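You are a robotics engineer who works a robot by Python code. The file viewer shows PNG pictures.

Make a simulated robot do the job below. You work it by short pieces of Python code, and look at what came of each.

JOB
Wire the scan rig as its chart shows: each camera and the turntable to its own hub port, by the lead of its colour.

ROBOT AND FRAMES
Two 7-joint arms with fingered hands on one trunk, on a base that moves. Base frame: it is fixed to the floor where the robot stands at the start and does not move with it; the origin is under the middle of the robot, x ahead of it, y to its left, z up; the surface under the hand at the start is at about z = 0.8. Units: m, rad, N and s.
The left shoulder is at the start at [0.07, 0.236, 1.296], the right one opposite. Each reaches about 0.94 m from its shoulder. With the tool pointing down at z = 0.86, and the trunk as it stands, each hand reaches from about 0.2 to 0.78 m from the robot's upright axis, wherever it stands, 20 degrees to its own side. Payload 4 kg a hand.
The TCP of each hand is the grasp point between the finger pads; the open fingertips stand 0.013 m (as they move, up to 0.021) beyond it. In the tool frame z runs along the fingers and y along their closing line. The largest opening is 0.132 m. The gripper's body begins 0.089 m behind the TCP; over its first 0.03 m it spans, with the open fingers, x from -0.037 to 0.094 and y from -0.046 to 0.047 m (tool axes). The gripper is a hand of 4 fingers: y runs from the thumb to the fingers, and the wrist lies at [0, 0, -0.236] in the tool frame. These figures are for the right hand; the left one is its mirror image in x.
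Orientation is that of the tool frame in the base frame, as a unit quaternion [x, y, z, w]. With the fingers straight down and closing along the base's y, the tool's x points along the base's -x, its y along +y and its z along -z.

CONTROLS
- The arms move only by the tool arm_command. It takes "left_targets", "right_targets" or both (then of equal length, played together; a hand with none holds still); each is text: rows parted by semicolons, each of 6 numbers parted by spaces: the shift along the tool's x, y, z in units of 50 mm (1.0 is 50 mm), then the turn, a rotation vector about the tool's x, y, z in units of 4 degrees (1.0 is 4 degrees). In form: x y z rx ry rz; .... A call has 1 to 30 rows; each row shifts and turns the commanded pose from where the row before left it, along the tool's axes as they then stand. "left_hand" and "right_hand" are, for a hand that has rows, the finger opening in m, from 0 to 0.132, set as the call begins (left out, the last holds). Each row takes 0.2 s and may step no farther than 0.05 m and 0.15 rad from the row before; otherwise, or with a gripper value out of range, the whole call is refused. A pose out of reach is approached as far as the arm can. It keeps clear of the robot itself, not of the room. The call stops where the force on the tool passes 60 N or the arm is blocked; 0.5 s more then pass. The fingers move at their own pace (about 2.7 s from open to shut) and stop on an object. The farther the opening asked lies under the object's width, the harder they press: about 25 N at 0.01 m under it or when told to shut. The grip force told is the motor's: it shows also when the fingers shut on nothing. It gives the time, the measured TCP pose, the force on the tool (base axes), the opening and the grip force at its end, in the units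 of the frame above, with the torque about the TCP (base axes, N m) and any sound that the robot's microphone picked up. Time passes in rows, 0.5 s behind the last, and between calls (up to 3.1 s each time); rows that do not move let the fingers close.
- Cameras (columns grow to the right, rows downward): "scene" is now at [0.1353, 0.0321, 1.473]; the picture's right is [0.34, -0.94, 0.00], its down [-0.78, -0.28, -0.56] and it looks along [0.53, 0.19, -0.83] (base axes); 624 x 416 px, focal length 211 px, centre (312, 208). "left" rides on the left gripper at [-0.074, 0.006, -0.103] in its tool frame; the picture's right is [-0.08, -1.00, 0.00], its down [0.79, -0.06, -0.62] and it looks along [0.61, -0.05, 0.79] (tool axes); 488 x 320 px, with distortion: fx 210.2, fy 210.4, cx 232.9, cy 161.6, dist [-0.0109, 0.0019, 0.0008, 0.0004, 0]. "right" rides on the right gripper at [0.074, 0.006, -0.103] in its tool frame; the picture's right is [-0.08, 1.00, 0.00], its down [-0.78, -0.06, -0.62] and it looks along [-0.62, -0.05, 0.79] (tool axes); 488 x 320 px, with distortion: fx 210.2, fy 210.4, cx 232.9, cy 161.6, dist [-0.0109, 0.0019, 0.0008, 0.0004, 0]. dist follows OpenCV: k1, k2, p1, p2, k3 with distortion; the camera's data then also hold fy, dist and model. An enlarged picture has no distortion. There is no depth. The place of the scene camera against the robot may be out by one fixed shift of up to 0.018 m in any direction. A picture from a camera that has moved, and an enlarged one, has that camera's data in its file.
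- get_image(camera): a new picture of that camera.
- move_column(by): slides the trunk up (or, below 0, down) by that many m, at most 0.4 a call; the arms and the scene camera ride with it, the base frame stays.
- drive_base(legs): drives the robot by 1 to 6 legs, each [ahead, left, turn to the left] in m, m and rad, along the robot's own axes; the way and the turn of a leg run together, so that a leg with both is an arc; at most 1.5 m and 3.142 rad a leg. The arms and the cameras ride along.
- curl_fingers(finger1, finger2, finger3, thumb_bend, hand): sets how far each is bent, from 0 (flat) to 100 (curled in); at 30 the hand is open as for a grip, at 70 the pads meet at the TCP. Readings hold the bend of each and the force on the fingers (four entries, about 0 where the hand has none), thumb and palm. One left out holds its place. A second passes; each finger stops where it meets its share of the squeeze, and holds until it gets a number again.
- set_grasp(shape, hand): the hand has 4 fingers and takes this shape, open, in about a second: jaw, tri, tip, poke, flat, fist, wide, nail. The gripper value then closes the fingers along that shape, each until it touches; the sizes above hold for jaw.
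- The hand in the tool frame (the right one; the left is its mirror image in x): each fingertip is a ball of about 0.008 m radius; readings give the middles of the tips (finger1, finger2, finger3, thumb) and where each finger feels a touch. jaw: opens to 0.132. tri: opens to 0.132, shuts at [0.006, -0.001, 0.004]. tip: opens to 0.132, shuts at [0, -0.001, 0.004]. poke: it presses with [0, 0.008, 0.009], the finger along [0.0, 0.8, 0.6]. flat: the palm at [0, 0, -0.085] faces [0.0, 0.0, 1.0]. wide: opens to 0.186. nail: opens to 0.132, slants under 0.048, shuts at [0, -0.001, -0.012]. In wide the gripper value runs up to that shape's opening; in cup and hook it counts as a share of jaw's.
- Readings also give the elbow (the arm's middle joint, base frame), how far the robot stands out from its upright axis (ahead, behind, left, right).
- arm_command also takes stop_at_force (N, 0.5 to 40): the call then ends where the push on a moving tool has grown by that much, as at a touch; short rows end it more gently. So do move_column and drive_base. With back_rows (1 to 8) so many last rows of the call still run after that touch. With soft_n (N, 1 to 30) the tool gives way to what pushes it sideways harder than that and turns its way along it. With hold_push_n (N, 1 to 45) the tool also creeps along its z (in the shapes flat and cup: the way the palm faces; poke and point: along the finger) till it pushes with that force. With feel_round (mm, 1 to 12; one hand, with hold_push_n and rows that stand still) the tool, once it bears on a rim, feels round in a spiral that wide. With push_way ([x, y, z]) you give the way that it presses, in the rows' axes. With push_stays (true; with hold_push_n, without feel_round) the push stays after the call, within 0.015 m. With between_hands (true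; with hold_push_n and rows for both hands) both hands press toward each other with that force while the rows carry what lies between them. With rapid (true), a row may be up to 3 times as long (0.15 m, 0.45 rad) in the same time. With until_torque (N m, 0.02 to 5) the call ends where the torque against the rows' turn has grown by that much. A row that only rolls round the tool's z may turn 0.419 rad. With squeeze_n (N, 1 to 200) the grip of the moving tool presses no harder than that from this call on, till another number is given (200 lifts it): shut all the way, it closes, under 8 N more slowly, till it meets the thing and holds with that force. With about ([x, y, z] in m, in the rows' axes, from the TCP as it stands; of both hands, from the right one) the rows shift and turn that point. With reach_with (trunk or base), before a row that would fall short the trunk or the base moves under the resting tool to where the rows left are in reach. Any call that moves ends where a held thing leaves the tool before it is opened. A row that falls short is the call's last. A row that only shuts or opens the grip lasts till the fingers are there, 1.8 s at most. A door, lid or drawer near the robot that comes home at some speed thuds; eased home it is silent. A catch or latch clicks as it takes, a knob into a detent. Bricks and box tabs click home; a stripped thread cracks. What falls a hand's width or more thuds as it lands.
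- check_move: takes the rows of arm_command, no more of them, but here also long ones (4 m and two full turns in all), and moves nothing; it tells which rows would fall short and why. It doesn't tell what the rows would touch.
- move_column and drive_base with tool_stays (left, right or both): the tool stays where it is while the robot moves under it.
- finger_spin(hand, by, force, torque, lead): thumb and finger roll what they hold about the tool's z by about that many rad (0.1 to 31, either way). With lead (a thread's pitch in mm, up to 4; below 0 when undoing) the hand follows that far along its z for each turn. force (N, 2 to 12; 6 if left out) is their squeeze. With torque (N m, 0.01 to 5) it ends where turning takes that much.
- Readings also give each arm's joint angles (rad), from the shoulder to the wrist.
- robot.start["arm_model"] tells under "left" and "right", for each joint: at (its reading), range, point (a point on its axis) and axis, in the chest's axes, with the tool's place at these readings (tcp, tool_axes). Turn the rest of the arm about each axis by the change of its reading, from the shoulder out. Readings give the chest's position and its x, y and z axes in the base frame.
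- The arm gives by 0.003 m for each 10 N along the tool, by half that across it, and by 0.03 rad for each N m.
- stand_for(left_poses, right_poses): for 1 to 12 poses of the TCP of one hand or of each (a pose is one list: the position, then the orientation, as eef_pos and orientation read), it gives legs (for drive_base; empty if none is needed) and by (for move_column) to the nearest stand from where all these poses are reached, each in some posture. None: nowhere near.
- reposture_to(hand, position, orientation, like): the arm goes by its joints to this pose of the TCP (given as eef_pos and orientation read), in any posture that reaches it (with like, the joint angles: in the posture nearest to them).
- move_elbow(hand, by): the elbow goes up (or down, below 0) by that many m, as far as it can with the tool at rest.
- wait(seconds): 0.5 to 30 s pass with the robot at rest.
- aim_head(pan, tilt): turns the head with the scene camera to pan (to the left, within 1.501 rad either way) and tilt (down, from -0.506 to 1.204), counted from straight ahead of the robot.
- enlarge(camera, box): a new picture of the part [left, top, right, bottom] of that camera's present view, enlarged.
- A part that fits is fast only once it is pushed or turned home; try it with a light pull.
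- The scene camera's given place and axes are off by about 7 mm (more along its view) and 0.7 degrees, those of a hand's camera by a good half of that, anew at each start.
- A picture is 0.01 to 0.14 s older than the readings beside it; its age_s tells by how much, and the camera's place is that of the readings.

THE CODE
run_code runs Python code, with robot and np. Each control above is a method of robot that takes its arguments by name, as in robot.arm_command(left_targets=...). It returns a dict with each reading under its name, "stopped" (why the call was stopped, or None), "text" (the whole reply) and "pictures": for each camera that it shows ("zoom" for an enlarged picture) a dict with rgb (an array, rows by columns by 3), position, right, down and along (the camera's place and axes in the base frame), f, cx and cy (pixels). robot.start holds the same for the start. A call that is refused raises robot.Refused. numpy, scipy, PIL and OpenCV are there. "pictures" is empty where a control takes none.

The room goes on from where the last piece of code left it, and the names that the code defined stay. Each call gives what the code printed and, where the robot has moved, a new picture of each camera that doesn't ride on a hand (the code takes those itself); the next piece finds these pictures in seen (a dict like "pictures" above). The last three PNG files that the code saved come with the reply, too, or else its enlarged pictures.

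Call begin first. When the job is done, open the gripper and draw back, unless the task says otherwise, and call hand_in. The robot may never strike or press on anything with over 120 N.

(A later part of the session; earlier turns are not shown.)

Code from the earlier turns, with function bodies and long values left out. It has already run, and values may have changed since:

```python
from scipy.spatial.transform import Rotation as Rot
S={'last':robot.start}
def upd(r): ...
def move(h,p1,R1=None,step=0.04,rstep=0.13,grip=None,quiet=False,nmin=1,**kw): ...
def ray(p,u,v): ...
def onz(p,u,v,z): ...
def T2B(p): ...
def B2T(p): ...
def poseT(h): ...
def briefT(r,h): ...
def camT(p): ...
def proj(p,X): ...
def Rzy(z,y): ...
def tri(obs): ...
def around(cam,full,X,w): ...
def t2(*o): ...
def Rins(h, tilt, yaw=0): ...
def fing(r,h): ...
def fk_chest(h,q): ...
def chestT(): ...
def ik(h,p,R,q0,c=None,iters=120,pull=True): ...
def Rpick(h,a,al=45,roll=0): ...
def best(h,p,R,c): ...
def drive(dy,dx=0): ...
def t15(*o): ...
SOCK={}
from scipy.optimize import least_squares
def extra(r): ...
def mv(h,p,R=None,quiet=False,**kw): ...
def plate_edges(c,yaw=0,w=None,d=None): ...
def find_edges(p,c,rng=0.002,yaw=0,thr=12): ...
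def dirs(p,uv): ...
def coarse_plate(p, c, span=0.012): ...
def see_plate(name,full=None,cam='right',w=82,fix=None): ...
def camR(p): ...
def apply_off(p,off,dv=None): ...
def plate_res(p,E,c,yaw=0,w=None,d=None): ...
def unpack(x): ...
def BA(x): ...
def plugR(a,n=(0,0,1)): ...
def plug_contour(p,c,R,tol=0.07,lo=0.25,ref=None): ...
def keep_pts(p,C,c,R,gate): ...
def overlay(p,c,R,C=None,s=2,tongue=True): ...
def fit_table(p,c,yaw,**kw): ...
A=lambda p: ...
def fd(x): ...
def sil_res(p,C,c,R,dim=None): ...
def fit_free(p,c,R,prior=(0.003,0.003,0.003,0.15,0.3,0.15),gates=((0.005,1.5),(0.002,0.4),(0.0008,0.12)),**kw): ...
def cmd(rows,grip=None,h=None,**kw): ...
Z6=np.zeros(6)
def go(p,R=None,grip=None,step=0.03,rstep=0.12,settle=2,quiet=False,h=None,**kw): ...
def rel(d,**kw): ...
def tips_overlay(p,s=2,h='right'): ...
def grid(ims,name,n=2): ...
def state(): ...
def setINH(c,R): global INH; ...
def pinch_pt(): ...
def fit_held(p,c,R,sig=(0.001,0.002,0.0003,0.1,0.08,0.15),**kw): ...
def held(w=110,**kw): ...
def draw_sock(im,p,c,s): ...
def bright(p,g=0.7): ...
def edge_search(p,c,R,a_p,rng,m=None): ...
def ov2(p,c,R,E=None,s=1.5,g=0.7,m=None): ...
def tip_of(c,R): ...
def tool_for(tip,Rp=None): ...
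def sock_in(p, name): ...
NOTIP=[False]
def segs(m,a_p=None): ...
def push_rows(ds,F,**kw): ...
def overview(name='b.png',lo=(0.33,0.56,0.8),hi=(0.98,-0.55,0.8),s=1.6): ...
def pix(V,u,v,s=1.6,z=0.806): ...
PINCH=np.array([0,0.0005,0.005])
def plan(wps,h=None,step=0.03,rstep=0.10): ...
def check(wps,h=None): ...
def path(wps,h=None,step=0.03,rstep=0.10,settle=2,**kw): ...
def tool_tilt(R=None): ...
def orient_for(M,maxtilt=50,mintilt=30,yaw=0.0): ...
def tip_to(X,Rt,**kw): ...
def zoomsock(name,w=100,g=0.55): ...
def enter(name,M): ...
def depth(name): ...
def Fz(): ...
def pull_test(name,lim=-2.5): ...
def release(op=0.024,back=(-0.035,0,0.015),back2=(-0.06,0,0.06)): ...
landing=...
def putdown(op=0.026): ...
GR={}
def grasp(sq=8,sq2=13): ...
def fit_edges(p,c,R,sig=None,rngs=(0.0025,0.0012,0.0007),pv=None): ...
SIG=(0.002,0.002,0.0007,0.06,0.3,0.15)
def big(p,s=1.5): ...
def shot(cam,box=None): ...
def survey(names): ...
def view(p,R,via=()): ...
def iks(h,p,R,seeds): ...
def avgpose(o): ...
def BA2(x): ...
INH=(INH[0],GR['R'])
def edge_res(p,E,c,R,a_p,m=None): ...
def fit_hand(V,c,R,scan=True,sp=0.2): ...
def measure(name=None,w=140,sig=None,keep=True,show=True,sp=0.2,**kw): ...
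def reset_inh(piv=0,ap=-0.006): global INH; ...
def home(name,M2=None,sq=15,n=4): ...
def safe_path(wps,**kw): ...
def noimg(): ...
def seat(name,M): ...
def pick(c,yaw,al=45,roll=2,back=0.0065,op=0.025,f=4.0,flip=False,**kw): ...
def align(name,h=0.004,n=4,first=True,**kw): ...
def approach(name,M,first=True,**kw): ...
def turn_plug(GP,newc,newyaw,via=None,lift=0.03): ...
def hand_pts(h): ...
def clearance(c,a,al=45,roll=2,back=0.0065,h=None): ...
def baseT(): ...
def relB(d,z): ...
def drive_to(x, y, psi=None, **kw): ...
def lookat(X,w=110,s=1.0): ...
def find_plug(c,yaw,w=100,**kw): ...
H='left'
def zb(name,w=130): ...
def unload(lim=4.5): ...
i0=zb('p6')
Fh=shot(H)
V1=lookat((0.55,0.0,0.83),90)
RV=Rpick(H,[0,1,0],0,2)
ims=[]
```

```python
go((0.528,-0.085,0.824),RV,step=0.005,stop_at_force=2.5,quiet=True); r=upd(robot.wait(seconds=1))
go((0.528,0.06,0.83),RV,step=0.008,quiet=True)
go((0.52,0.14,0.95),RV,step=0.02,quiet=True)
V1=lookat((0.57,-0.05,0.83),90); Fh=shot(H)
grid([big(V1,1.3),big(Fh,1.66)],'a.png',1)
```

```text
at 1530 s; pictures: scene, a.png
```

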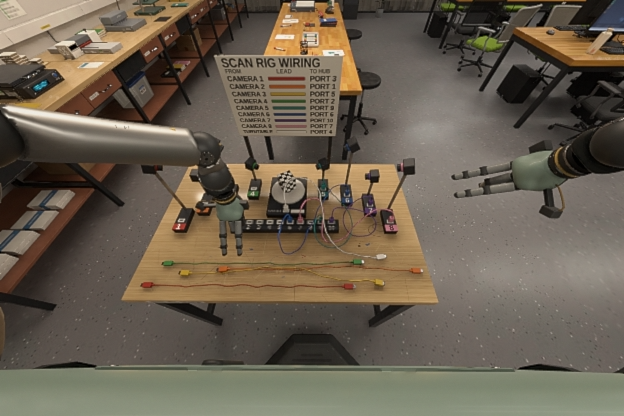

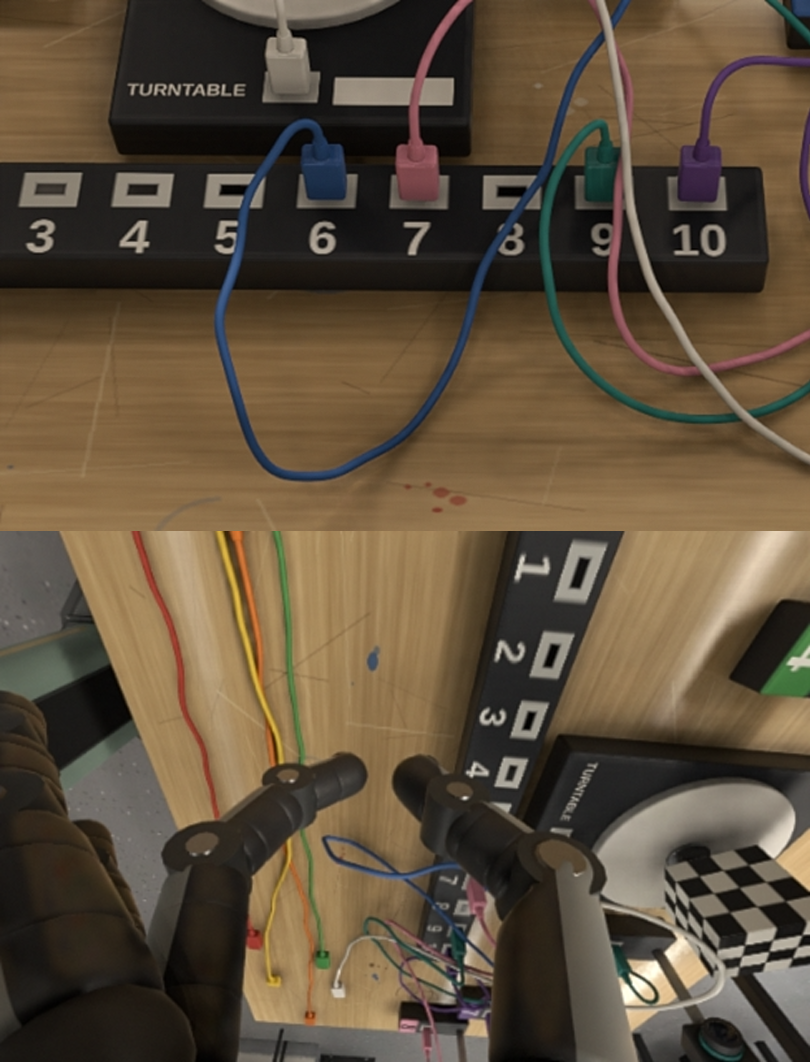

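```python
H='left'; cmd([Z6]*2,grip=0.025); safe_path([((0.50,0.22,1.08),Rins(H,10)),(relB((0.50,0.46),1.15),Rins(H,25))])
drive_to(0.01,0.27,psi=0.0)
H='right'
safe_path([((0.42,-0.25,1.02),Rpick(H,[0,-1,0],15,0)),((0.378,-0.315,0.90),Rpick(H,[0,-1,0],45,0.5))])
Fh=shot(H); c,Rp,V,K,rms=find_plug([0.379,-0.337],-np.pi/2,w=100); a=Rp.apply([1,0,0]); print(c,np.rad2deg(np.arctan2(a[1],a[0])),rms,len(K))
GP=pick(c,np.arctan2(a[1],a[0]),al=44,roll=0.5,back=0.008)
M=grasp(); grid([M['im']],'a.png',1)
```

```text
t 1537.1 left T [0.5055 0.3614 1.1499] y [-0.004 -1.    -0.003] z [ 0.428  0.001 -0.904] F [-0.3 -0.1  0.1] w 0.025 g 0.1 stop None
   q [1.988, 1.545, -1.85, 2.059, -1.3, -0.14, 0.483] elbow [0.12 0.48 1.4 ]
base (array([0.011 , 0.2716]), 0.0) None [0.527, 0.288, 0.652, 0.649]
t 1545.3 right T [ 0.3756 -0.3163  0.9001] y [-1.     0.005  0.007] z [-0.008 -0.708 -0.706] F [ 1.4 -1.3 -0.1] w 0.0246 g 0.0 stop None
   q [1.367, 1.035, -2.238, 1.703, -1.368, -0.778, -0.63] elbow [ 0.28 -0.25  1.34]
[ 0.3794 -0.3368  0.806 ] -96.48506980763045 0.08159358137396246 23
plug [ 0.3794 -0.3368  0.806 ] yaw -96.5
  !! stopped in row 8 (right hand): the force on the tool changed by as much as was asked; the commanded pose now lies on the row's line, as far along as the tool got
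  p [ 0.3808 -0.325   0.8152] F [-0.1 -0.4  0. ] w 0.0248 g 0.0 ff [0.1, 0.1, 0.0, 0.0, 0.1] tipz [41.  11.1  9.1 11.6] bend [1.0, 62.0, 0.0, 63.0]
  pinch before closing [-8.7 -0.9  5.6] rms 0.07
  p [ 0.3808 -0.325   0.8152] F [1.4 0.6 0.6] w 0.0134 g 8.1 ff [0.0, 7.7, 0.0, 0.0, 7.7] tipz [30.4 11.4 -2.6 12.1] bend [21.0, 66.0, 25.0, 66.0]
    touch [None, [0.0001, -0.0054, 0.0001], None, [-0.0006, 0.0067, -0.0002]]
  p [ 0.3817 -0.3228  0.8347] F [-0.3  0.2  0.1] w 0.0131 g 13.7 ff [0.0, 11.9, 0.0, 0.0, 11.9] tipz [48.7 30.9 17.  31.8] bend [26.0, 66.0, 27.0, 66.0]
    touch [None, [-0.0003, -0.0045, -0.0002], None, [0.0001, 0.0064, 0.0001]]
  pinch [-8.3 -0.6  5.9] pivot [0. 1. 1.] tilt [-65.8 -70.8  64.5] inl 15/19 m1.4
  rel. table [0.  1.2 0.6]
at 1557 s; pictures: scene, a.png
```

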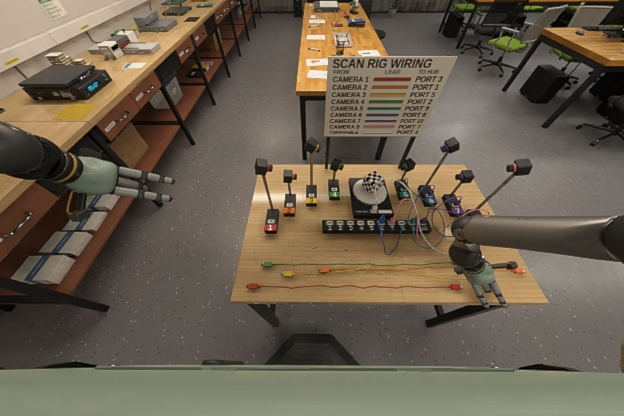

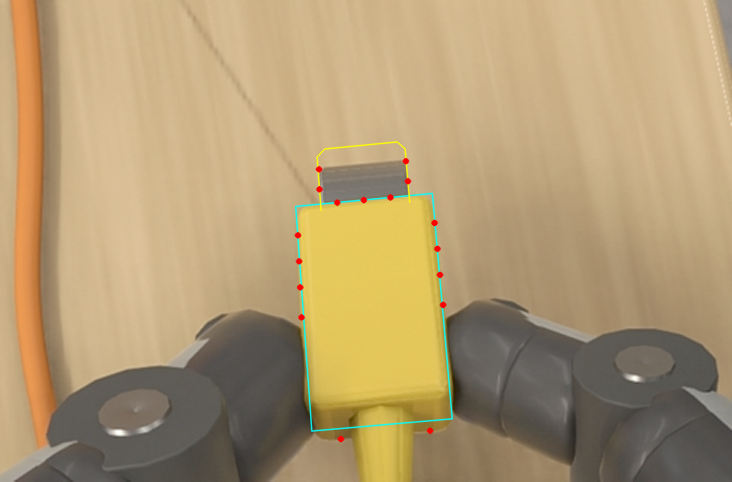

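```python
putdown(); state()
Fh=shot(H); c,Rp,V,K,rms=find_plug([0.381,-0.335],np.deg2rad(-96),w=125); a=Rp.apply([1,0,0]); print(c,np.rad2deg(np.arctan2(a[1],a[0])),rms,len(K))
i0=ov2(V,c,Rp,K)
GP=pick(c,np.arctan2(a[1],a[0]),al=45,roll=0.5,back=0.006)
M=grasp(); grid([i0,M['im']],'a.png',1)
```

```text
p [ 0.3813 -0.3237  0.8332] F [-0.9 -1.2 -1.3] w 0.0261 g 0.1 ff [0.1, 0.0, 0.0, 0.0, 0.1] tipz [53.5 28.9 26.8 30.1] bend [7.0, 62.0, 1.0, 62.0]
[ 0.3815 -0.3339  0.806 ] -98.50306193931303 0.09815712675946726 21
plug [ 0.3815 -0.3339  0.806 ] yaw -98.3
  !! stopped in row 9 (right hand): the force on the tool changed by as much as was asked; the commanded pose now lies on the row's line, as far along as the tool got
  p [ 0.3835 -0.3248  0.8139] F [-0.2 -0.   2.7] w 0.0251 g 0.1 ff [0.0, 0.1, 0.0, 0.0, 2.4] tipz [38.1  9.5  6.  11. ] bend [2.0, 63.0, 1.0, 62.0]
    touch [None, None, None, [-0.0064, -0.004, 0.0111]]
  pinch before closing [-6.4  0.6  4.4] rms 0.07
  p [ 0.3813 -0.3255  0.8137] F [ 0.7  0.1 -0.3] w 0.0153 g 7.6 ff [0.0, 7.0, 0.1, 0.1, 7.5] tipz [27.3  9.8 -5.1 11. ] bend [25.0, 67.0, 25.0, 65.0]
    touch [None, [0.0, -0.0065, 0.0006], None, [-0.0009, 0.0072, 0.0005]]
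  p [ 0.3828 -0.3239  0.8342] F [-0.4  0.2 -1.1] w 0.0138 g 12.9 ff [0.0, 11.3, 0.1, 0.0, 11.3] tipz [48.1 30.3 14.1 32.4] bend [27.0, 67.0, 26.0, 65.0]
    touch [None, [0.0009, -0.0059, 0.0005], None, [0.0, 0.0059, 0.0002]]
  pinch [-7.1 -1.   5.7] pivot [-0.  0.  0.] tilt [-64.6 -72.5  63.8] inl 10/19 m0.1
  rel. table [-0.4  0.2  0.5]
at 1571 s; pictures: scene, a.png
```

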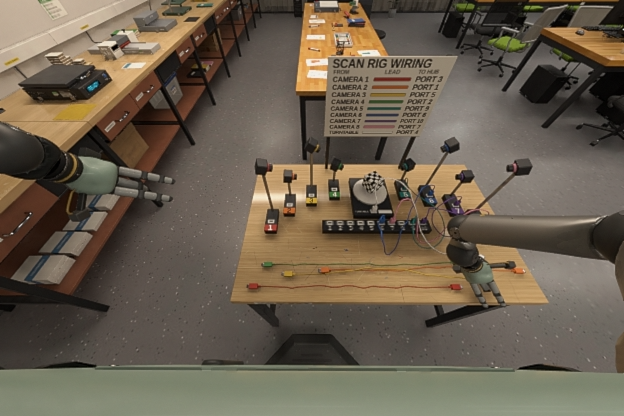

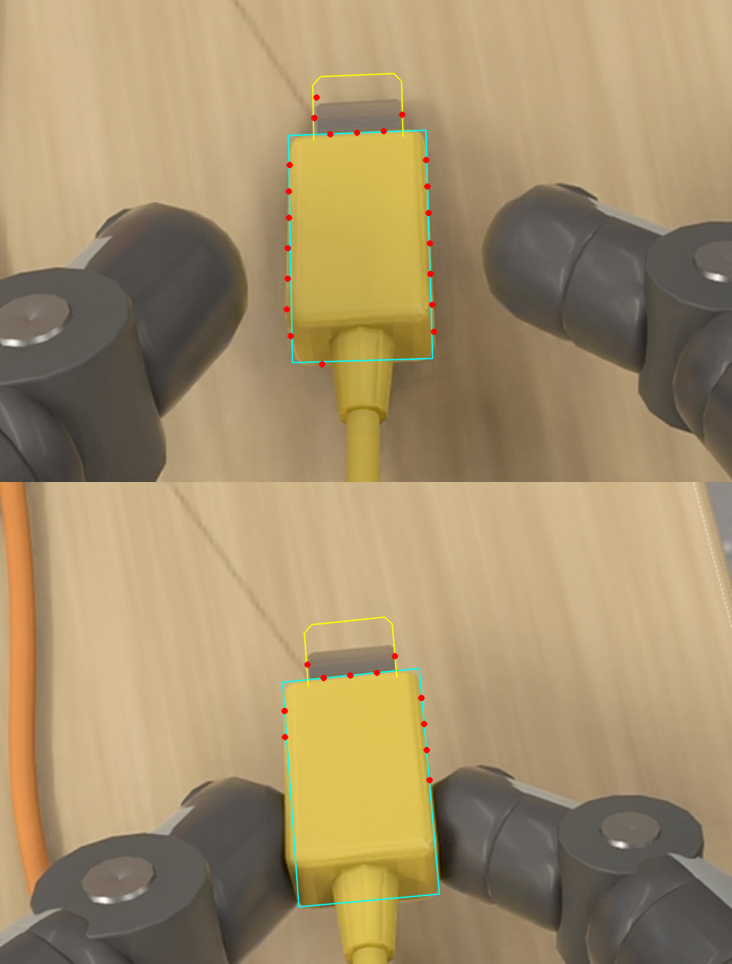

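```python
def find_plug3(c,yaw,w=120,pits=(0,8,16,24)):
    # plug on the table with free pitch (nose down > 0)
    full=shot(H); c=np.array([c[0],c[1],0.808]); V=around(H,full,c,w); old=NOTIP[0]; NOTIP[0]=False; out=[]
    def mk(x):
        R=plugR([np.cos(x[2]),np.sin(x[2]),0])*Rot.from_rotvec([0,x[3],0])
        low=R.apply(np.array([[.015,0,-.006],[-.015,0,-.006],[.024,0,-.0022]]))[:,2].min()
        return np.array([x[0],x[1],0.8-low]),R
    a=np.array([np.cos(yaw),np.sin(yaw)]); l=np.array([-a[1],a[0]])
    for pit in pits:
        for da,dl in ((0,0),(0.003,0),(-0.003,0),(0,0.0015),(0,-0.0015)):
            x=np.r_[c[:2]+da*a+dl*l,yaw,np.deg2rad(pit)]
            try:
                for rng in (0.002,0.0008):
                    E=edge_search(V,*mk(x),None,rng)
                    f=least_squares(lambda x:edge_res(V,E,*mk(x),None)*1000,x,loss='cauchy',f_scale=0.15,x_scale=[.001,.001,.03,.05]); x=f.x
                out.append((np.sum(np.exp(-(f.fun/0.2)**2)),*mk(x),V,E,np.median(np.abs(f.fun)),x))
            except Exception as e: pass
    NOTIP[0]=old; o=max(out,key=lambda o:o[0]); print('  plug',o[1],'yaw %.1f pitch %.1f score %.1f'%(*np.rad2deg(o[-1][2:]),o[0]))
    return o[1:]
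putdown(); state()
c,Rp,V,K,rms,x=find_plug3([0.3815,-0.333],np.deg2rad(-98.5)); grid([ov2(V,c,Rp,K)],'a.png',1)
```

```text
  p [ 0.3827 -0.3246  0.8312] F [-0.2  0.8 -0.2] w 0.0255 g 0.1 ff [0.0, 0.0, 0.1, 0.0, 0.1] tipz [53.7 26.6 21.3 28.4] bend [3.0, 62.0, 3.0, 62.0]
  plug [ 0.382  -0.3304  0.8104] yaw -97.5 pitch 18.1 score 16.1
at 1575 s; pictures: scene, a.png
```

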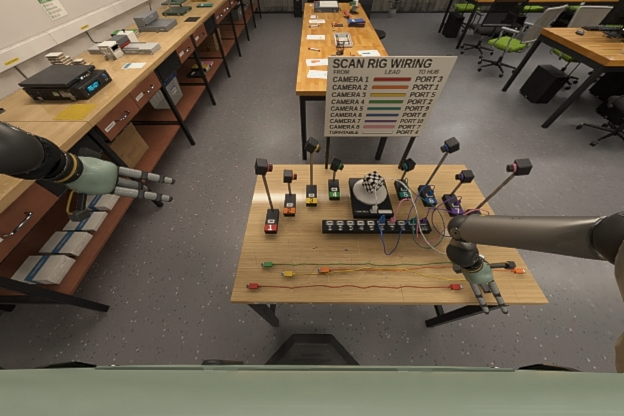

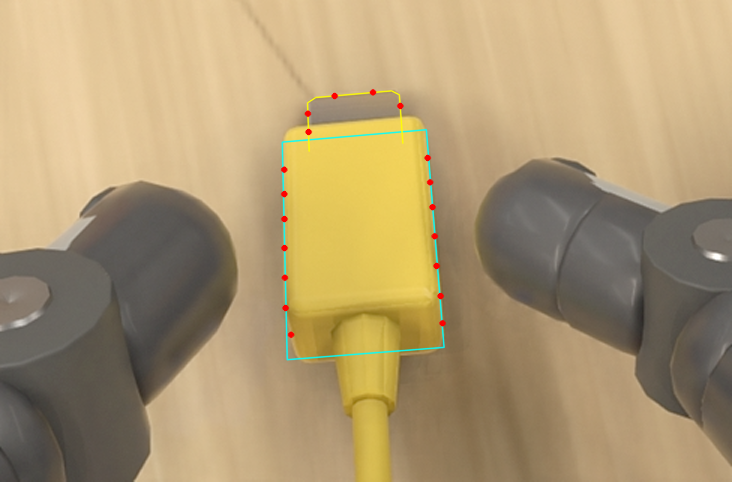

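```python
a=np.array([np.cos(x[2]),np.sin(x[2]),0]); Rg=Rpick(H,a,15,0.5)
go(np.array([0.3825,-0.328,0.838])-Rg.apply(PINCH),Rg,step=0.006,rstep=0.08,quiet=True); state()
c,Rp,V,K,rms,x=find_plug3([0.382,-0.332],np.deg2rad(-97.5),pits=(18,25,32,40)); grid([ov2(V,c,Rp,K)],'a.png',1)
```

```text
p [ 0.3845 -0.3283  0.8438] F [0.1 0.5 0.3] w 0.0255 g 0.1 ff [0.0, 0.0, 0.1, 0.1, 0.0] tipz [59.4 38.  48.  39.6] bend [3.0, 62.0, 3.0, 62.0]
  plug [ 0.3828 -0.3337  0.8111] yaw -97.4 pitch 21.8 score 20.0
at 1577 s; pictures: scene, a.png
```

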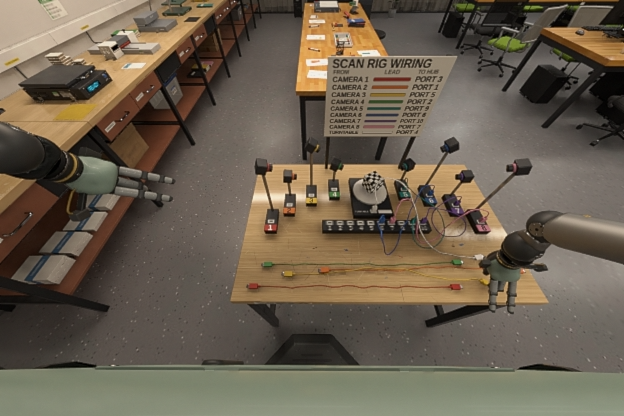

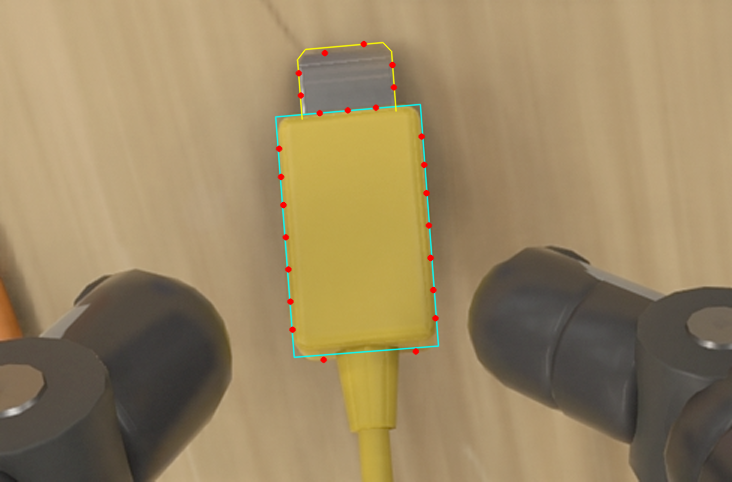

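```python
def pick_pitched(x,pit,ap=-0.0068,n=0.0048,relang=45,roll=0.5):
    a=np.array([np.cos(x[2]),np.sin(x[2]),0]); Rp=plugR(a)*Rot.from_rotvec([0,np.deg2rad(pit),0])
    low=Rp.apply(np.array([[.015,0,-.006],[-.015,0,-.006],[.024,0,-.0022]]))[:,2].min(); c=np.array([x[0],x[1],0.8-low])
    Rg=Rpick(H,a,relang-pit,roll); tgt=c+Rp.apply([ap,0,n])
    go(tgt-Rg.apply(PINCH)+[0,0,0.006],Rg,step=0.004,settle=3,grip=0.025,quiet=True,stop_at_force=4)
    for k in range(3):
        e=tgt-pinch_pt()
        if np.linalg.norm(e)<0.0009: break
        rel(e,step=0.002,settle=3,quiet=True,stop_at_force=3)
    state(); pl=Rp.inv().apply(pinch_pt()-c); print('  pinch',(pl*1000).round(1))
    setINH(c,Rp); GR.update(n=pl[2]+0.0005,R=INH[1]); return c,Rp
c,Rp=pick_pitched(x,26)
Fh=shot(H); V=around(H,Fh,c,130); i0=ov2(V,c,Rp)
cmd([Z6]*6,grip=0.0,squeeze_n=8); state()
rel([0,0,0.02],step=0.004,quiet=True,settle=0); cmd([Z6]*5,grip=0.0,squeeze_n=13); state()
M=measure(sig=SIG); grid([i0,M['im']],'a.png',1)
```

```text
p [ 0.384  -0.3283  0.8237] F [-0.   0.3 -0.1] w 0.0255 g 0.1 ff [0.0, 0.0, 0.1, 0.1, 0.1] tipz [40.  17.9 25.5 19.8] bend [3.0, 62.0, 3.0, 62.0]
  pinch [-6.3 -0.   4.1]
  p [ 0.3839 -0.3282  0.8237] F [-0.   0.6 -0.4] w 0.016 g 8.9 ff [0.0, 7.0, 0.0, 0.0, 7.0] tipz [31.2 19.1 13.4 20.2] bend [18.0, 67.0, 25.0, 65.0]
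    touch [None, [0.0001, -0.0061, 0.0013], None, [0.0005, 0.0082, 0.0003]]
  p [ 0.3821 -0.3278  0.8447] F [-0.3  0.1 -0.3] w 0.0146 g 13.0 ff [0.1, 11.4, 0.0, 0.1, 11.4] tipz [49.1 40.1 33.9 40.7] bend [24.0, 67.0, 27.0, 65.0]
    touch [None, [-0.0005, -0.005, 0.0014], None, [0.0009, 0.0048, -0.0003]]
  pinch [-7.1 -1.1  4.8] pivot [0. 2. 1.] tilt [-73.8 -50.2  45.3] inl 19/19 m4.1
at 1586 s; pictures: scene, a.png
```

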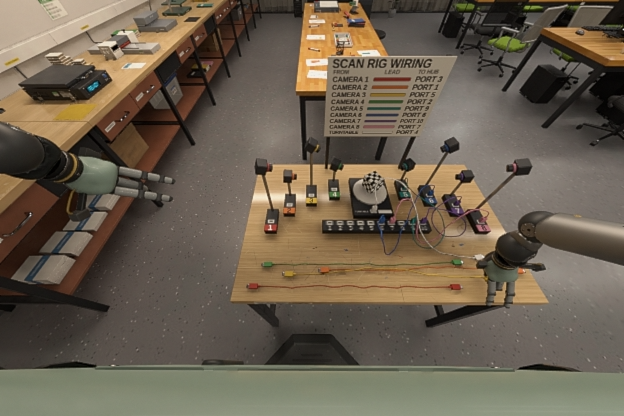

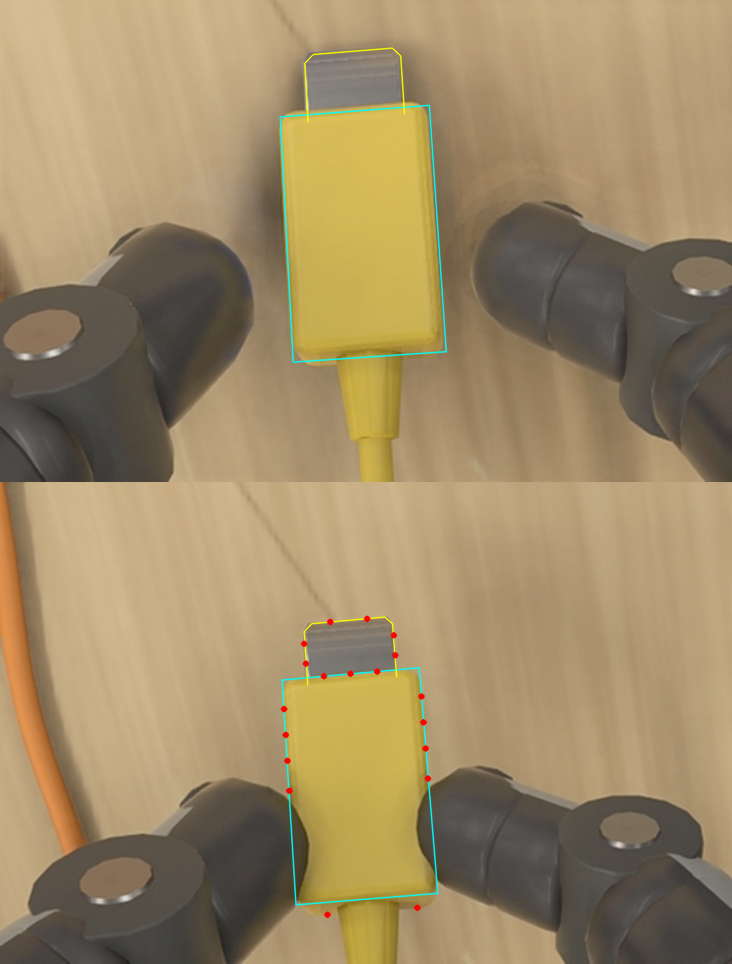

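```python
safe_path([((0.385,-0.31,0.90),poseT(H)[1]),((0.42,-0.20,1.02),Rpick(H,[-0.3,-0.95,0],8,0)),((0.47,-0.08,1.06),Rins(H,20)),((0.55,0.01,1.0),Rins(H,45))],step=0.015,rstep=0.08); state()
safe_path([((0.585,-0.015,0.965),Rins(H,47)),((0.60,0.015,0.93),Rins(H,47)),((0.603,0.035,0.91),Rins(H,47))],step=0.01,stop_at_force=4); state()
M=measure('p5',sp=0.1); V1=lookat((0.58,0.02,0.86),100)
grid([M['im'],big(M['full']),big(V1,1.2)],'a.png',2)
```

```text
t 1595.9 right T [0.5518 0.0129 0.9983] y [ 0.001  1.    -0.005] z [ 0.705 -0.004 -0.709] F [-0.4 -0.1 -0.6] w 0.0145 g 13.5 stop None
   q [1.311, 1.138, -1.922, 2.194, -0.374, -0.979, 0.461] elbow [ 0.25 -0.27  1.34]
  p [0.5518 0.0129 0.9983] F [-0.4 -0.1 -0.6] w 0.0145 g 13.5 ff [0.0, 11.5, 0.0, 0.1, 11.4] tipz [178.8 194.5 211.3 195.8] bend [25.0, 67.0, 27.0, 65.0]
    touch [None, [-0.0002, -0.0049, 0.0], None, [0.0008, 0.0065, -0.0001]]
t 1601.7 right T [0.6023 0.0343 0.9103] y [-0.006  1.     0.002] z [ 0.73   0.006 -0.683] F [ 0.6 -1.2 -0.1] w 0.0145 g 12.9 stop None
   q [1.161, 0.913, -1.998, 1.862, 0.01, -0.904, 0.248] elbow [ 0.29 -0.22  1.29]
  p [0.6023 0.0343 0.9103] F [ 0.6 -1.2 -0.1] w 0.0145 g 12.9 ff [0.0, 11.4, 0.1, 0.0, 11.4] tipz [ 90.9 106.8 124.6 107.8] bend [25.0, 67.0, 27.0, 65.0]
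    touch [None, [0.0002, -0.0045, 0.0002], None, [0.0008, 0.0068, -0.0003]]
  pinch [-6.9 -1.   4.9] pivot [ 0. -1.  1.] tilt [0.2 0.6 1.3] inl 18/19 m1.3 tip-sock [-2.2  2.4 45.9] (plate n0 off [0. 0. 0.])
at 1602 s; pictures: scene, a.png
```

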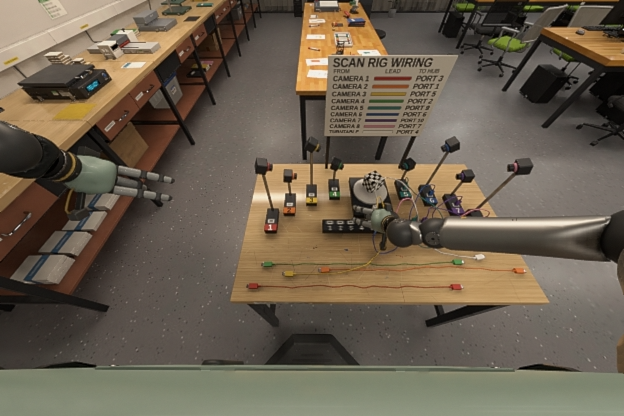

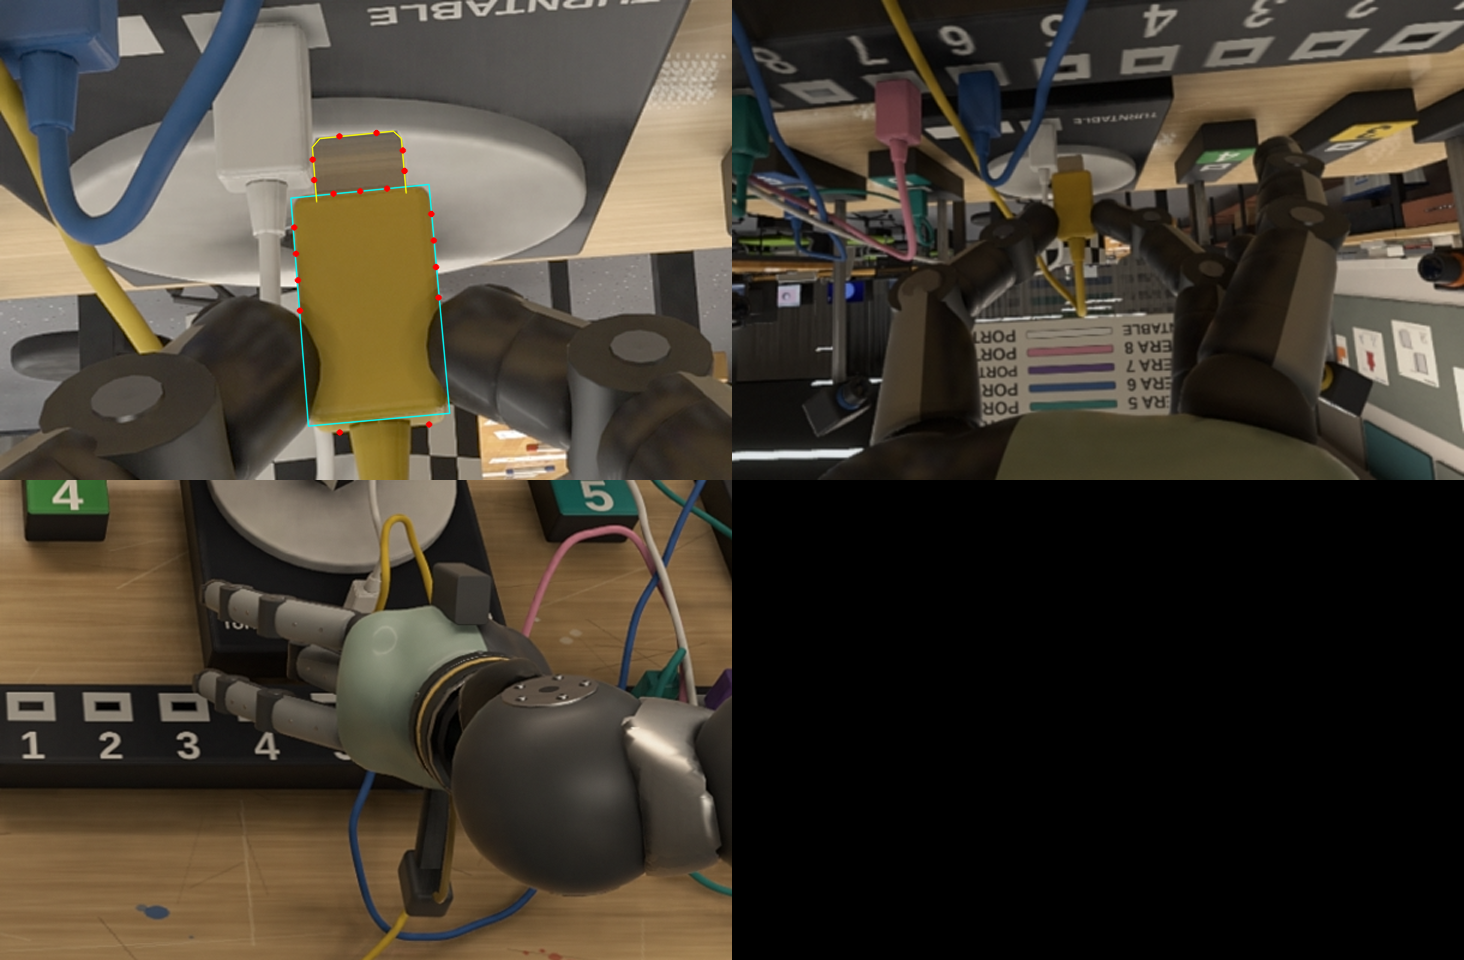

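```python
X=pix(V1,392,928-480,s=1.2,z=0.83); V2=lookat(X,30); grid([big(V2,1.2)],'a.png',1)
```

```text
at 1602 s; pictures: a.png
```

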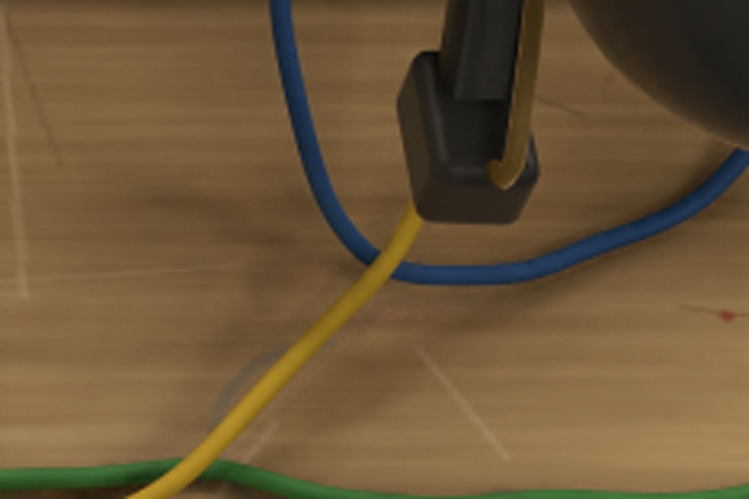

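```python
M=approach('p5',M,first=True)
Va=around(H,M['full'],SOCK['p6']+[0,0,0.012],130)
grid([M['im'],big(bright(Va,0.6))],'a.png',2)
```

```text
p [0.6052 0.0318 0.8751] F [-0.1  1.5  0.2] w 0.0145 g 12.4 ff [0.0, 11.8, 0.0, 0.0, 11.7] tipz [57.5 71.8 90.8 72.2] bend [25.0, 67.0, 27.0, 65.0]
    touch [None, [0.0002, -0.0049, 0.0004], None, [0.0008, 0.0069, -0.0003]]
  pinch [-6.8 -0.9  4.8] pivot [ 0. -1.  1.] tilt [ 0.  -0.1  0.1] inl 18/19 m2.8 tip-sock [-1.1  0.  11.5] (plate n52 off [ 1.2  0.7 -0.9])
  pinch [-7.  -1.   4.8] pivot [-1. -0.  1.] tilt [ 0.1  1.1 -0.5] inl 17/19 m18.9 tip-sock [-0.2  0.4  3.9] (plate n52 off [ 1.2 -1.2 -0.5])
  tool tilt 46.2
at 1606 s; pictures: scene, a.png
```

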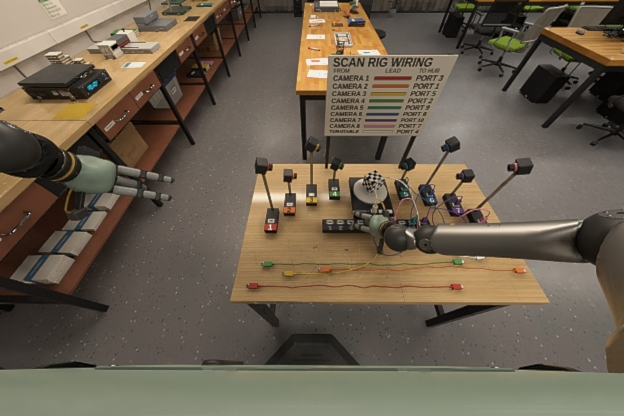

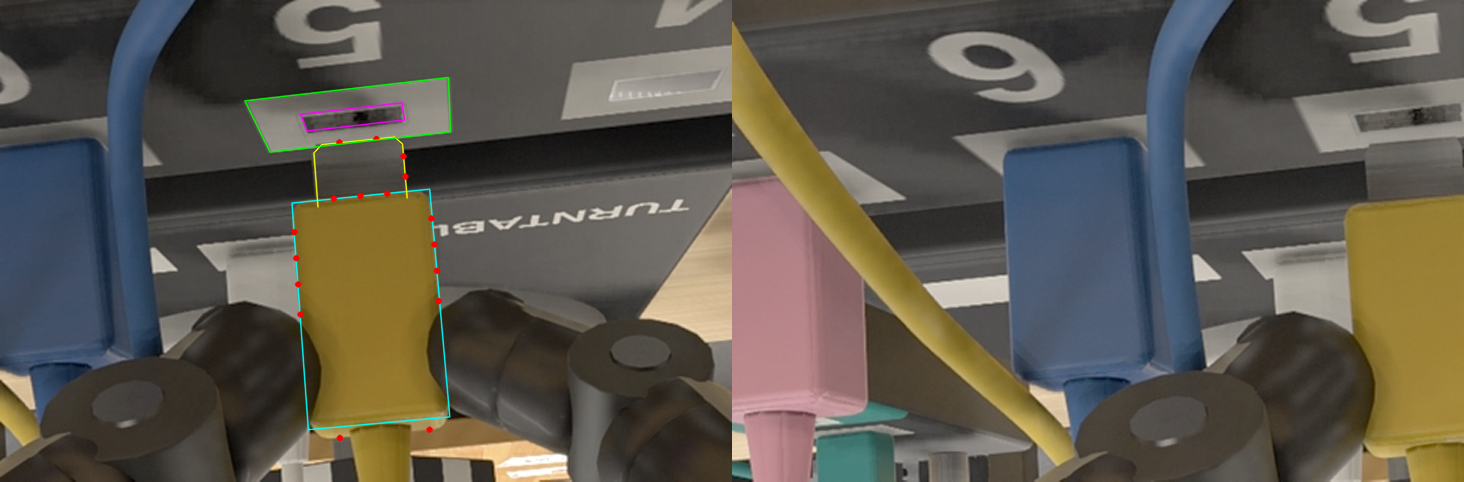

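```python
def seat(name,M,w=150):
    M2=enter(name,M); i0=zoomsock(name,w)
    if M2['d'][2]>-0.0011 or abs(M2['d'][1])>0.0012:
        grid([M2['im'],i0],'a.png'); print('NOT ENTERED'); return False
    ok=home(name,M2); print('snap',ok)
    i1=zoomsock(name,w)
    if ok: unload(5.5); state()
    grid([i0,i1],'a.png'); return ok
ok=seat('p5',M,w=190)
```

```text
!! stopped in row 8 (right hand): the force on the tool changed by as much as was asked; the commanded pose now lies on the row's line, as far along as the tool got
  p [0.6065 0.0324 0.862 ] F [0.6 0.4 0. ] w 0.0145 g 12.9 ff [0.0, 11.9, 0.0, 0.0, 11.8] tipz [45.  58.8 78.2 59. ] bend [25.0, 67.0, 27.0, 65.0]
    touch [None, [-0.0005, -0.0054, 0.0007], None, [0.0011, 0.0067, -0.0005]]
  pinch [-6.9 -1.1  4.7] pivot [-1.  1.  1.] tilt [-0.3  1.6 -0.6] inl 13/13 m0.0 tip-sock [ 0.2  0.7 -1.9] (plate n45 off [ 2.1  0.9 -0.5])
  plumb [ 0.8 -0.4  0. ]
  p [0.6067 0.0316 0.8583] F [-1.5 -0.8 12.7] w 0.0145 g 14.9 ff [0.0, 14.9, 0.0, 0.0, 16.1] tipz [41.  55.1 74.7 55.3] bend [27.0, 67.0, 27.0, 65.0]
    touch [None, [-0.0004, -0.0049, -0.0006], None, [0.0002, 0.0071, -0.0004]]
  !! heard: snap
  p [0.6067 0.0312 0.8536] F [-0.6 -1.8 14.1] w 0.0145 g 15.2 ff [0.5, 14.9, 0.0, 0.0, 16.8] tipz [36.3 50.5 70.2 50.6] bend [26.0, 67.0, 27.0, 65.0]
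    touch [[0.0051, -0.0002, 0.0064], [0.0001, -0.0041, 0.0], None, [0.0008, 0.0065, 0.0008]]
  p [0.6072 0.0312 0.8535] F [-1.5 -1.6 14.6] w 0.0146 g 15.0 ff [0.5, 15.1, 0.0, 0.1, 17.1] tipz [36.7 50.4 70.1 50.5] bend [26.0, 67.0, 27.0, 65.0]
    touch [[0.0057, -0.0002, 0.0047], [-0.0007, -0.0047, -0.0006], None, [0.0004, 0.0069, -0.0011]]
snap True
  p [0.6079 0.0322 0.8539] F [ 0.4 -0.   4.4] w 0.0145 g 14.6 ff [0.0, 14.7, 0.0, 0.0, 15.0] tipz [36.  50.7 70.2 50.9] bend [26.0, 67.0, 27.0, 65.0]
    touch [None, [0.0006, -0.0044, 0.0008], None, [0.0005, 0.0071, -0.0002]]
at 1619 s; pictures: scene, a.png
```

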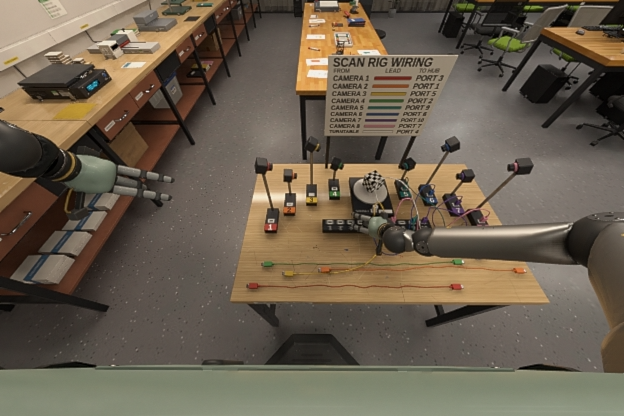

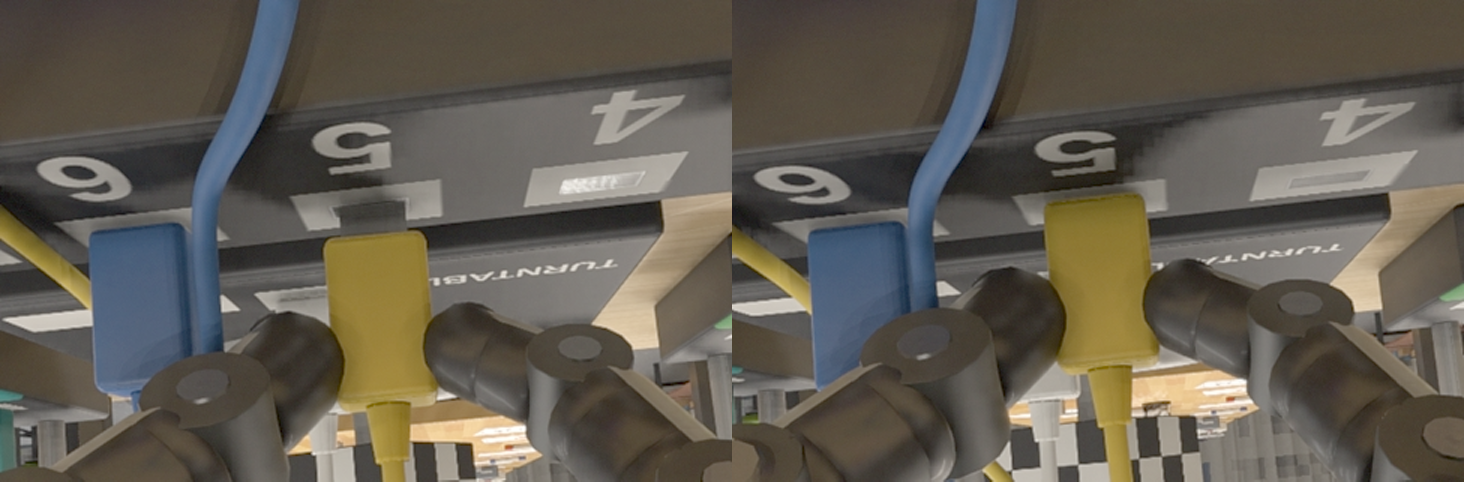

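```python
def release2(op=0.022,back=(-0.035,0.001,0.018),back2=(-0.04,0,0.03)):
    cmd([Z6]*5,grip=op); state()
    rel(back,step=0.006,settle=0,quiet=True,stop_at_force=4); state()
    if not S['last']['stopped']: rel(back2,step=0.012,quiet=True,stop_at_force=4); state()
release2()
Fh=shot(H); Va=around(H,Fh,SOCK['p6']+[0,0,0.012],120)
grid([big(Fh,1.7),big(bright(Va,0.6),1.7)],'a.png',1)
```

```text
p [0.6065 0.0321 0.855 ] F [-1.5  1.3  1.9] w 0.0223 g 0.1 ff [0.0, 0.0, 0.1, 0.0, 0.0] tipz [48.7 51.6 82.5 50.6] bend [2.0, 64.0, 1.0, 63.0]
  p [0.5707 0.0327 0.8707] F [ 1.1  0.5 -0.1] w 0.0216 g 0.1 ff [0.0, 0.1, 0.0, 0.0, 0.1] tipz [64.5 67.3 98.3 67.2] bend [2.0, 64.0, 1.0, 64.0]
  p [0.5312 0.0319 0.9005] F [-0.4 -0.5  0.1] w 0.0216 g 0.1 ff [0.0, 0.0, 0.0, 0.1, 0.0] tipz [ 94.4  97.1 128.2  97. ] bend [2.0, 64.0, 1.0, 64.0]
at 1626 s; pictures: scene, a.png
```

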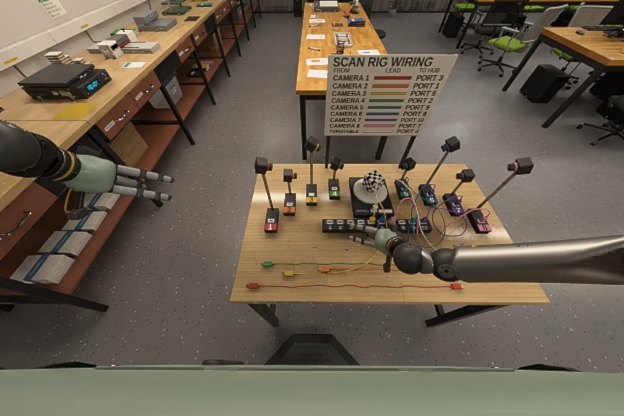

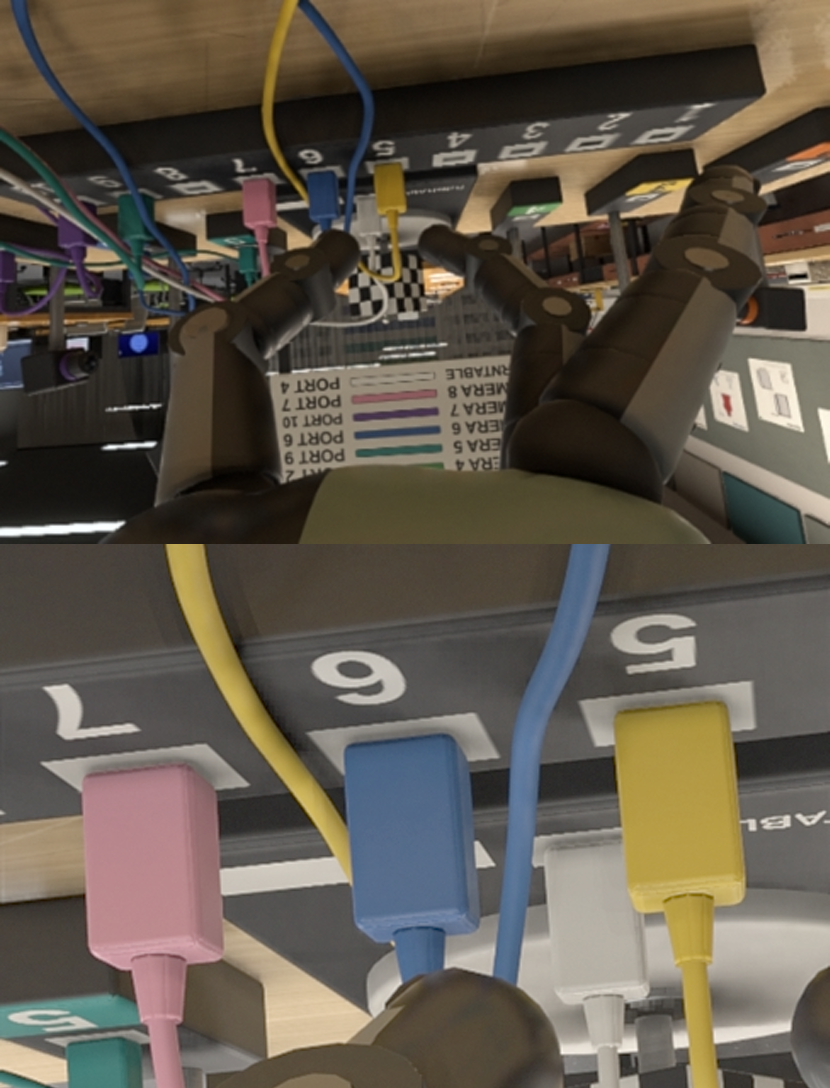

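```python
safe_path([((0.48,0.0,1.0),Rins(H,30)),((0.46,-0.22,1.04),Rpick(H,[0,-1,0],10,0)),((0.475,-0.35,0.91),Rpick(H,[0.1,-1,0],42,2))])
Fh=shot(H); c,Rp,V,K,rms=find_plug([0.481,-0.365],np.deg2rad(-84),w=100); a=Rp.apply([1,0,0]); print(c,np.rad2deg(np.arctan2(a[1],a[0])),rms,len(K))
grid([ov2(V,c,Rp,K),landing(Fh,c,Rp)],'a.png',1)
```

```text
t 1632.8 right T [ 0.4733 -0.3486  0.9116] y [-0.994 -0.101  0.033] z [ 0.044 -0.674 -0.737] F [ 0.   0.4 -0.9] w 0.0215 g 0.1 stop None
   q [1.428, 1.012, -2.171, 1.459, -1.194, -0.668, -1.084] elbow [ 0.29 -0.24  1.35]
[ 0.4771 -0.3667  0.806 ] -80.35719885207753 0.013773598914268784 16
at 1633 s; pictures: scene, a.png
```

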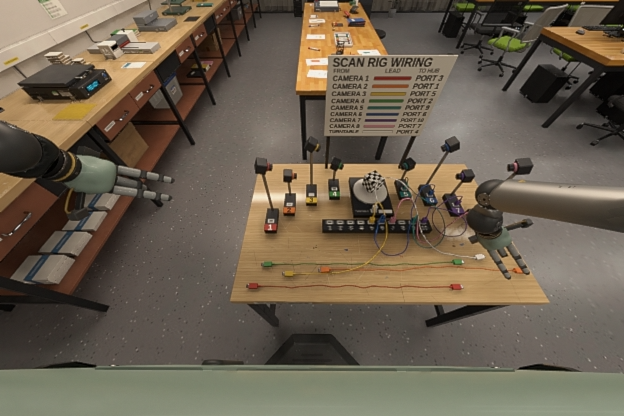

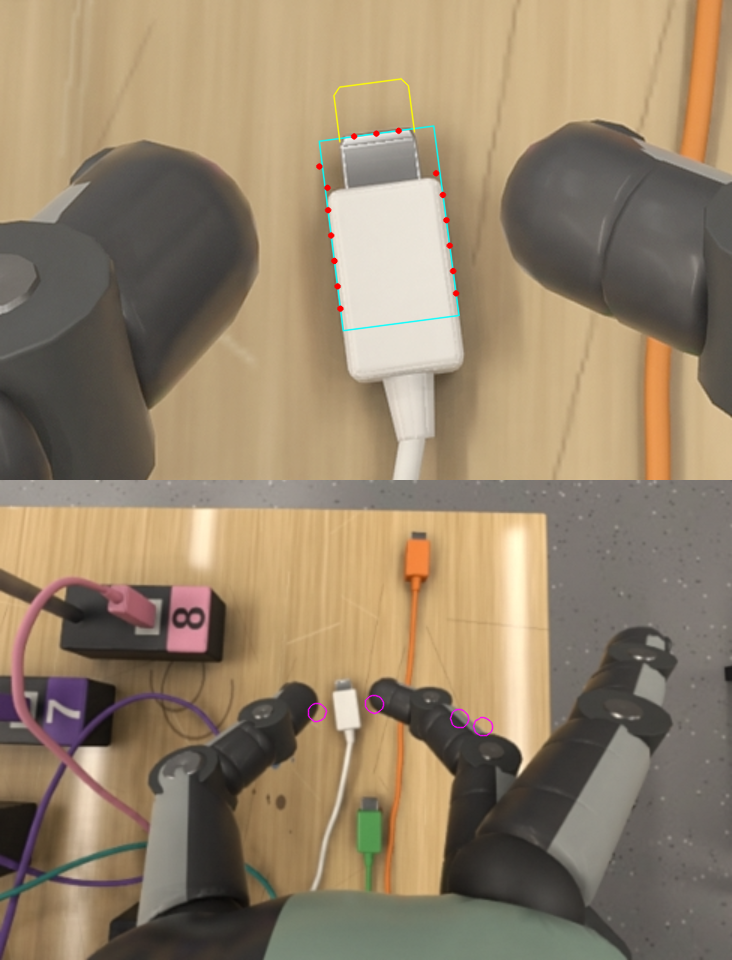

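```python
c,Rp,V,K,rms=find_plug(c-0.008*a,np.arctan2(a[1],a[0]),w=100); a=Rp.apply([1,0,0]); print(c,np.rad2deg(np.arctan2(a[1],a[0])),rms,len(K)); i0=ov2(V,c,Rp,K)
assert len(K)>=21
GP=pick(c,np.arctan2(a[1],a[0]),al=45,roll=2)
M=grasp(); grid([i0,M['im']],'a.png',1)
```

```text
[ 0.4758 -0.3588  0.806 ] -80.3983347938181 0.013148105402415247 25
plug [ 0.4758 -0.3588  0.806 ] yaw -80.4
  !! stopped in row 8 (right hand): the force on the tool changed by as much as was asked; the commanded pose now lies on the row's line, as far along as the tool got
  p [ 0.4757 -0.3492  0.8165] F [-0.5  0.5  1.3] w 0.0248 g 0.2 ff [0.1, 0.1, 0.0, 0.0, 2.2] tipz [44.2 12.9 11.4 12.6] bend [2.0, 62.0, 1.0, 63.0]
    touch [None, None, None, [-0.0062, -0.002, 0.0111]]
  pinch before closing [-7.3  1.4  7. ] rms 0.05
Traceback (most recent call last):
  File "code183", line 4, in <module>
    M=grasp(); grid([i0,M['im']],'a.png',1)
  File "code59", line 26, in grasp
    if pl[2]>0.0068: raise RuntimeError('too high')
                     ^^^^^^^^^^^^^^^^^^^^^^^^^^^^^^
RuntimeError: too high
at 1641 s; pictures: scene, 1927_zoom.png, 1930_zoom.png, 1933_zoom.png
```

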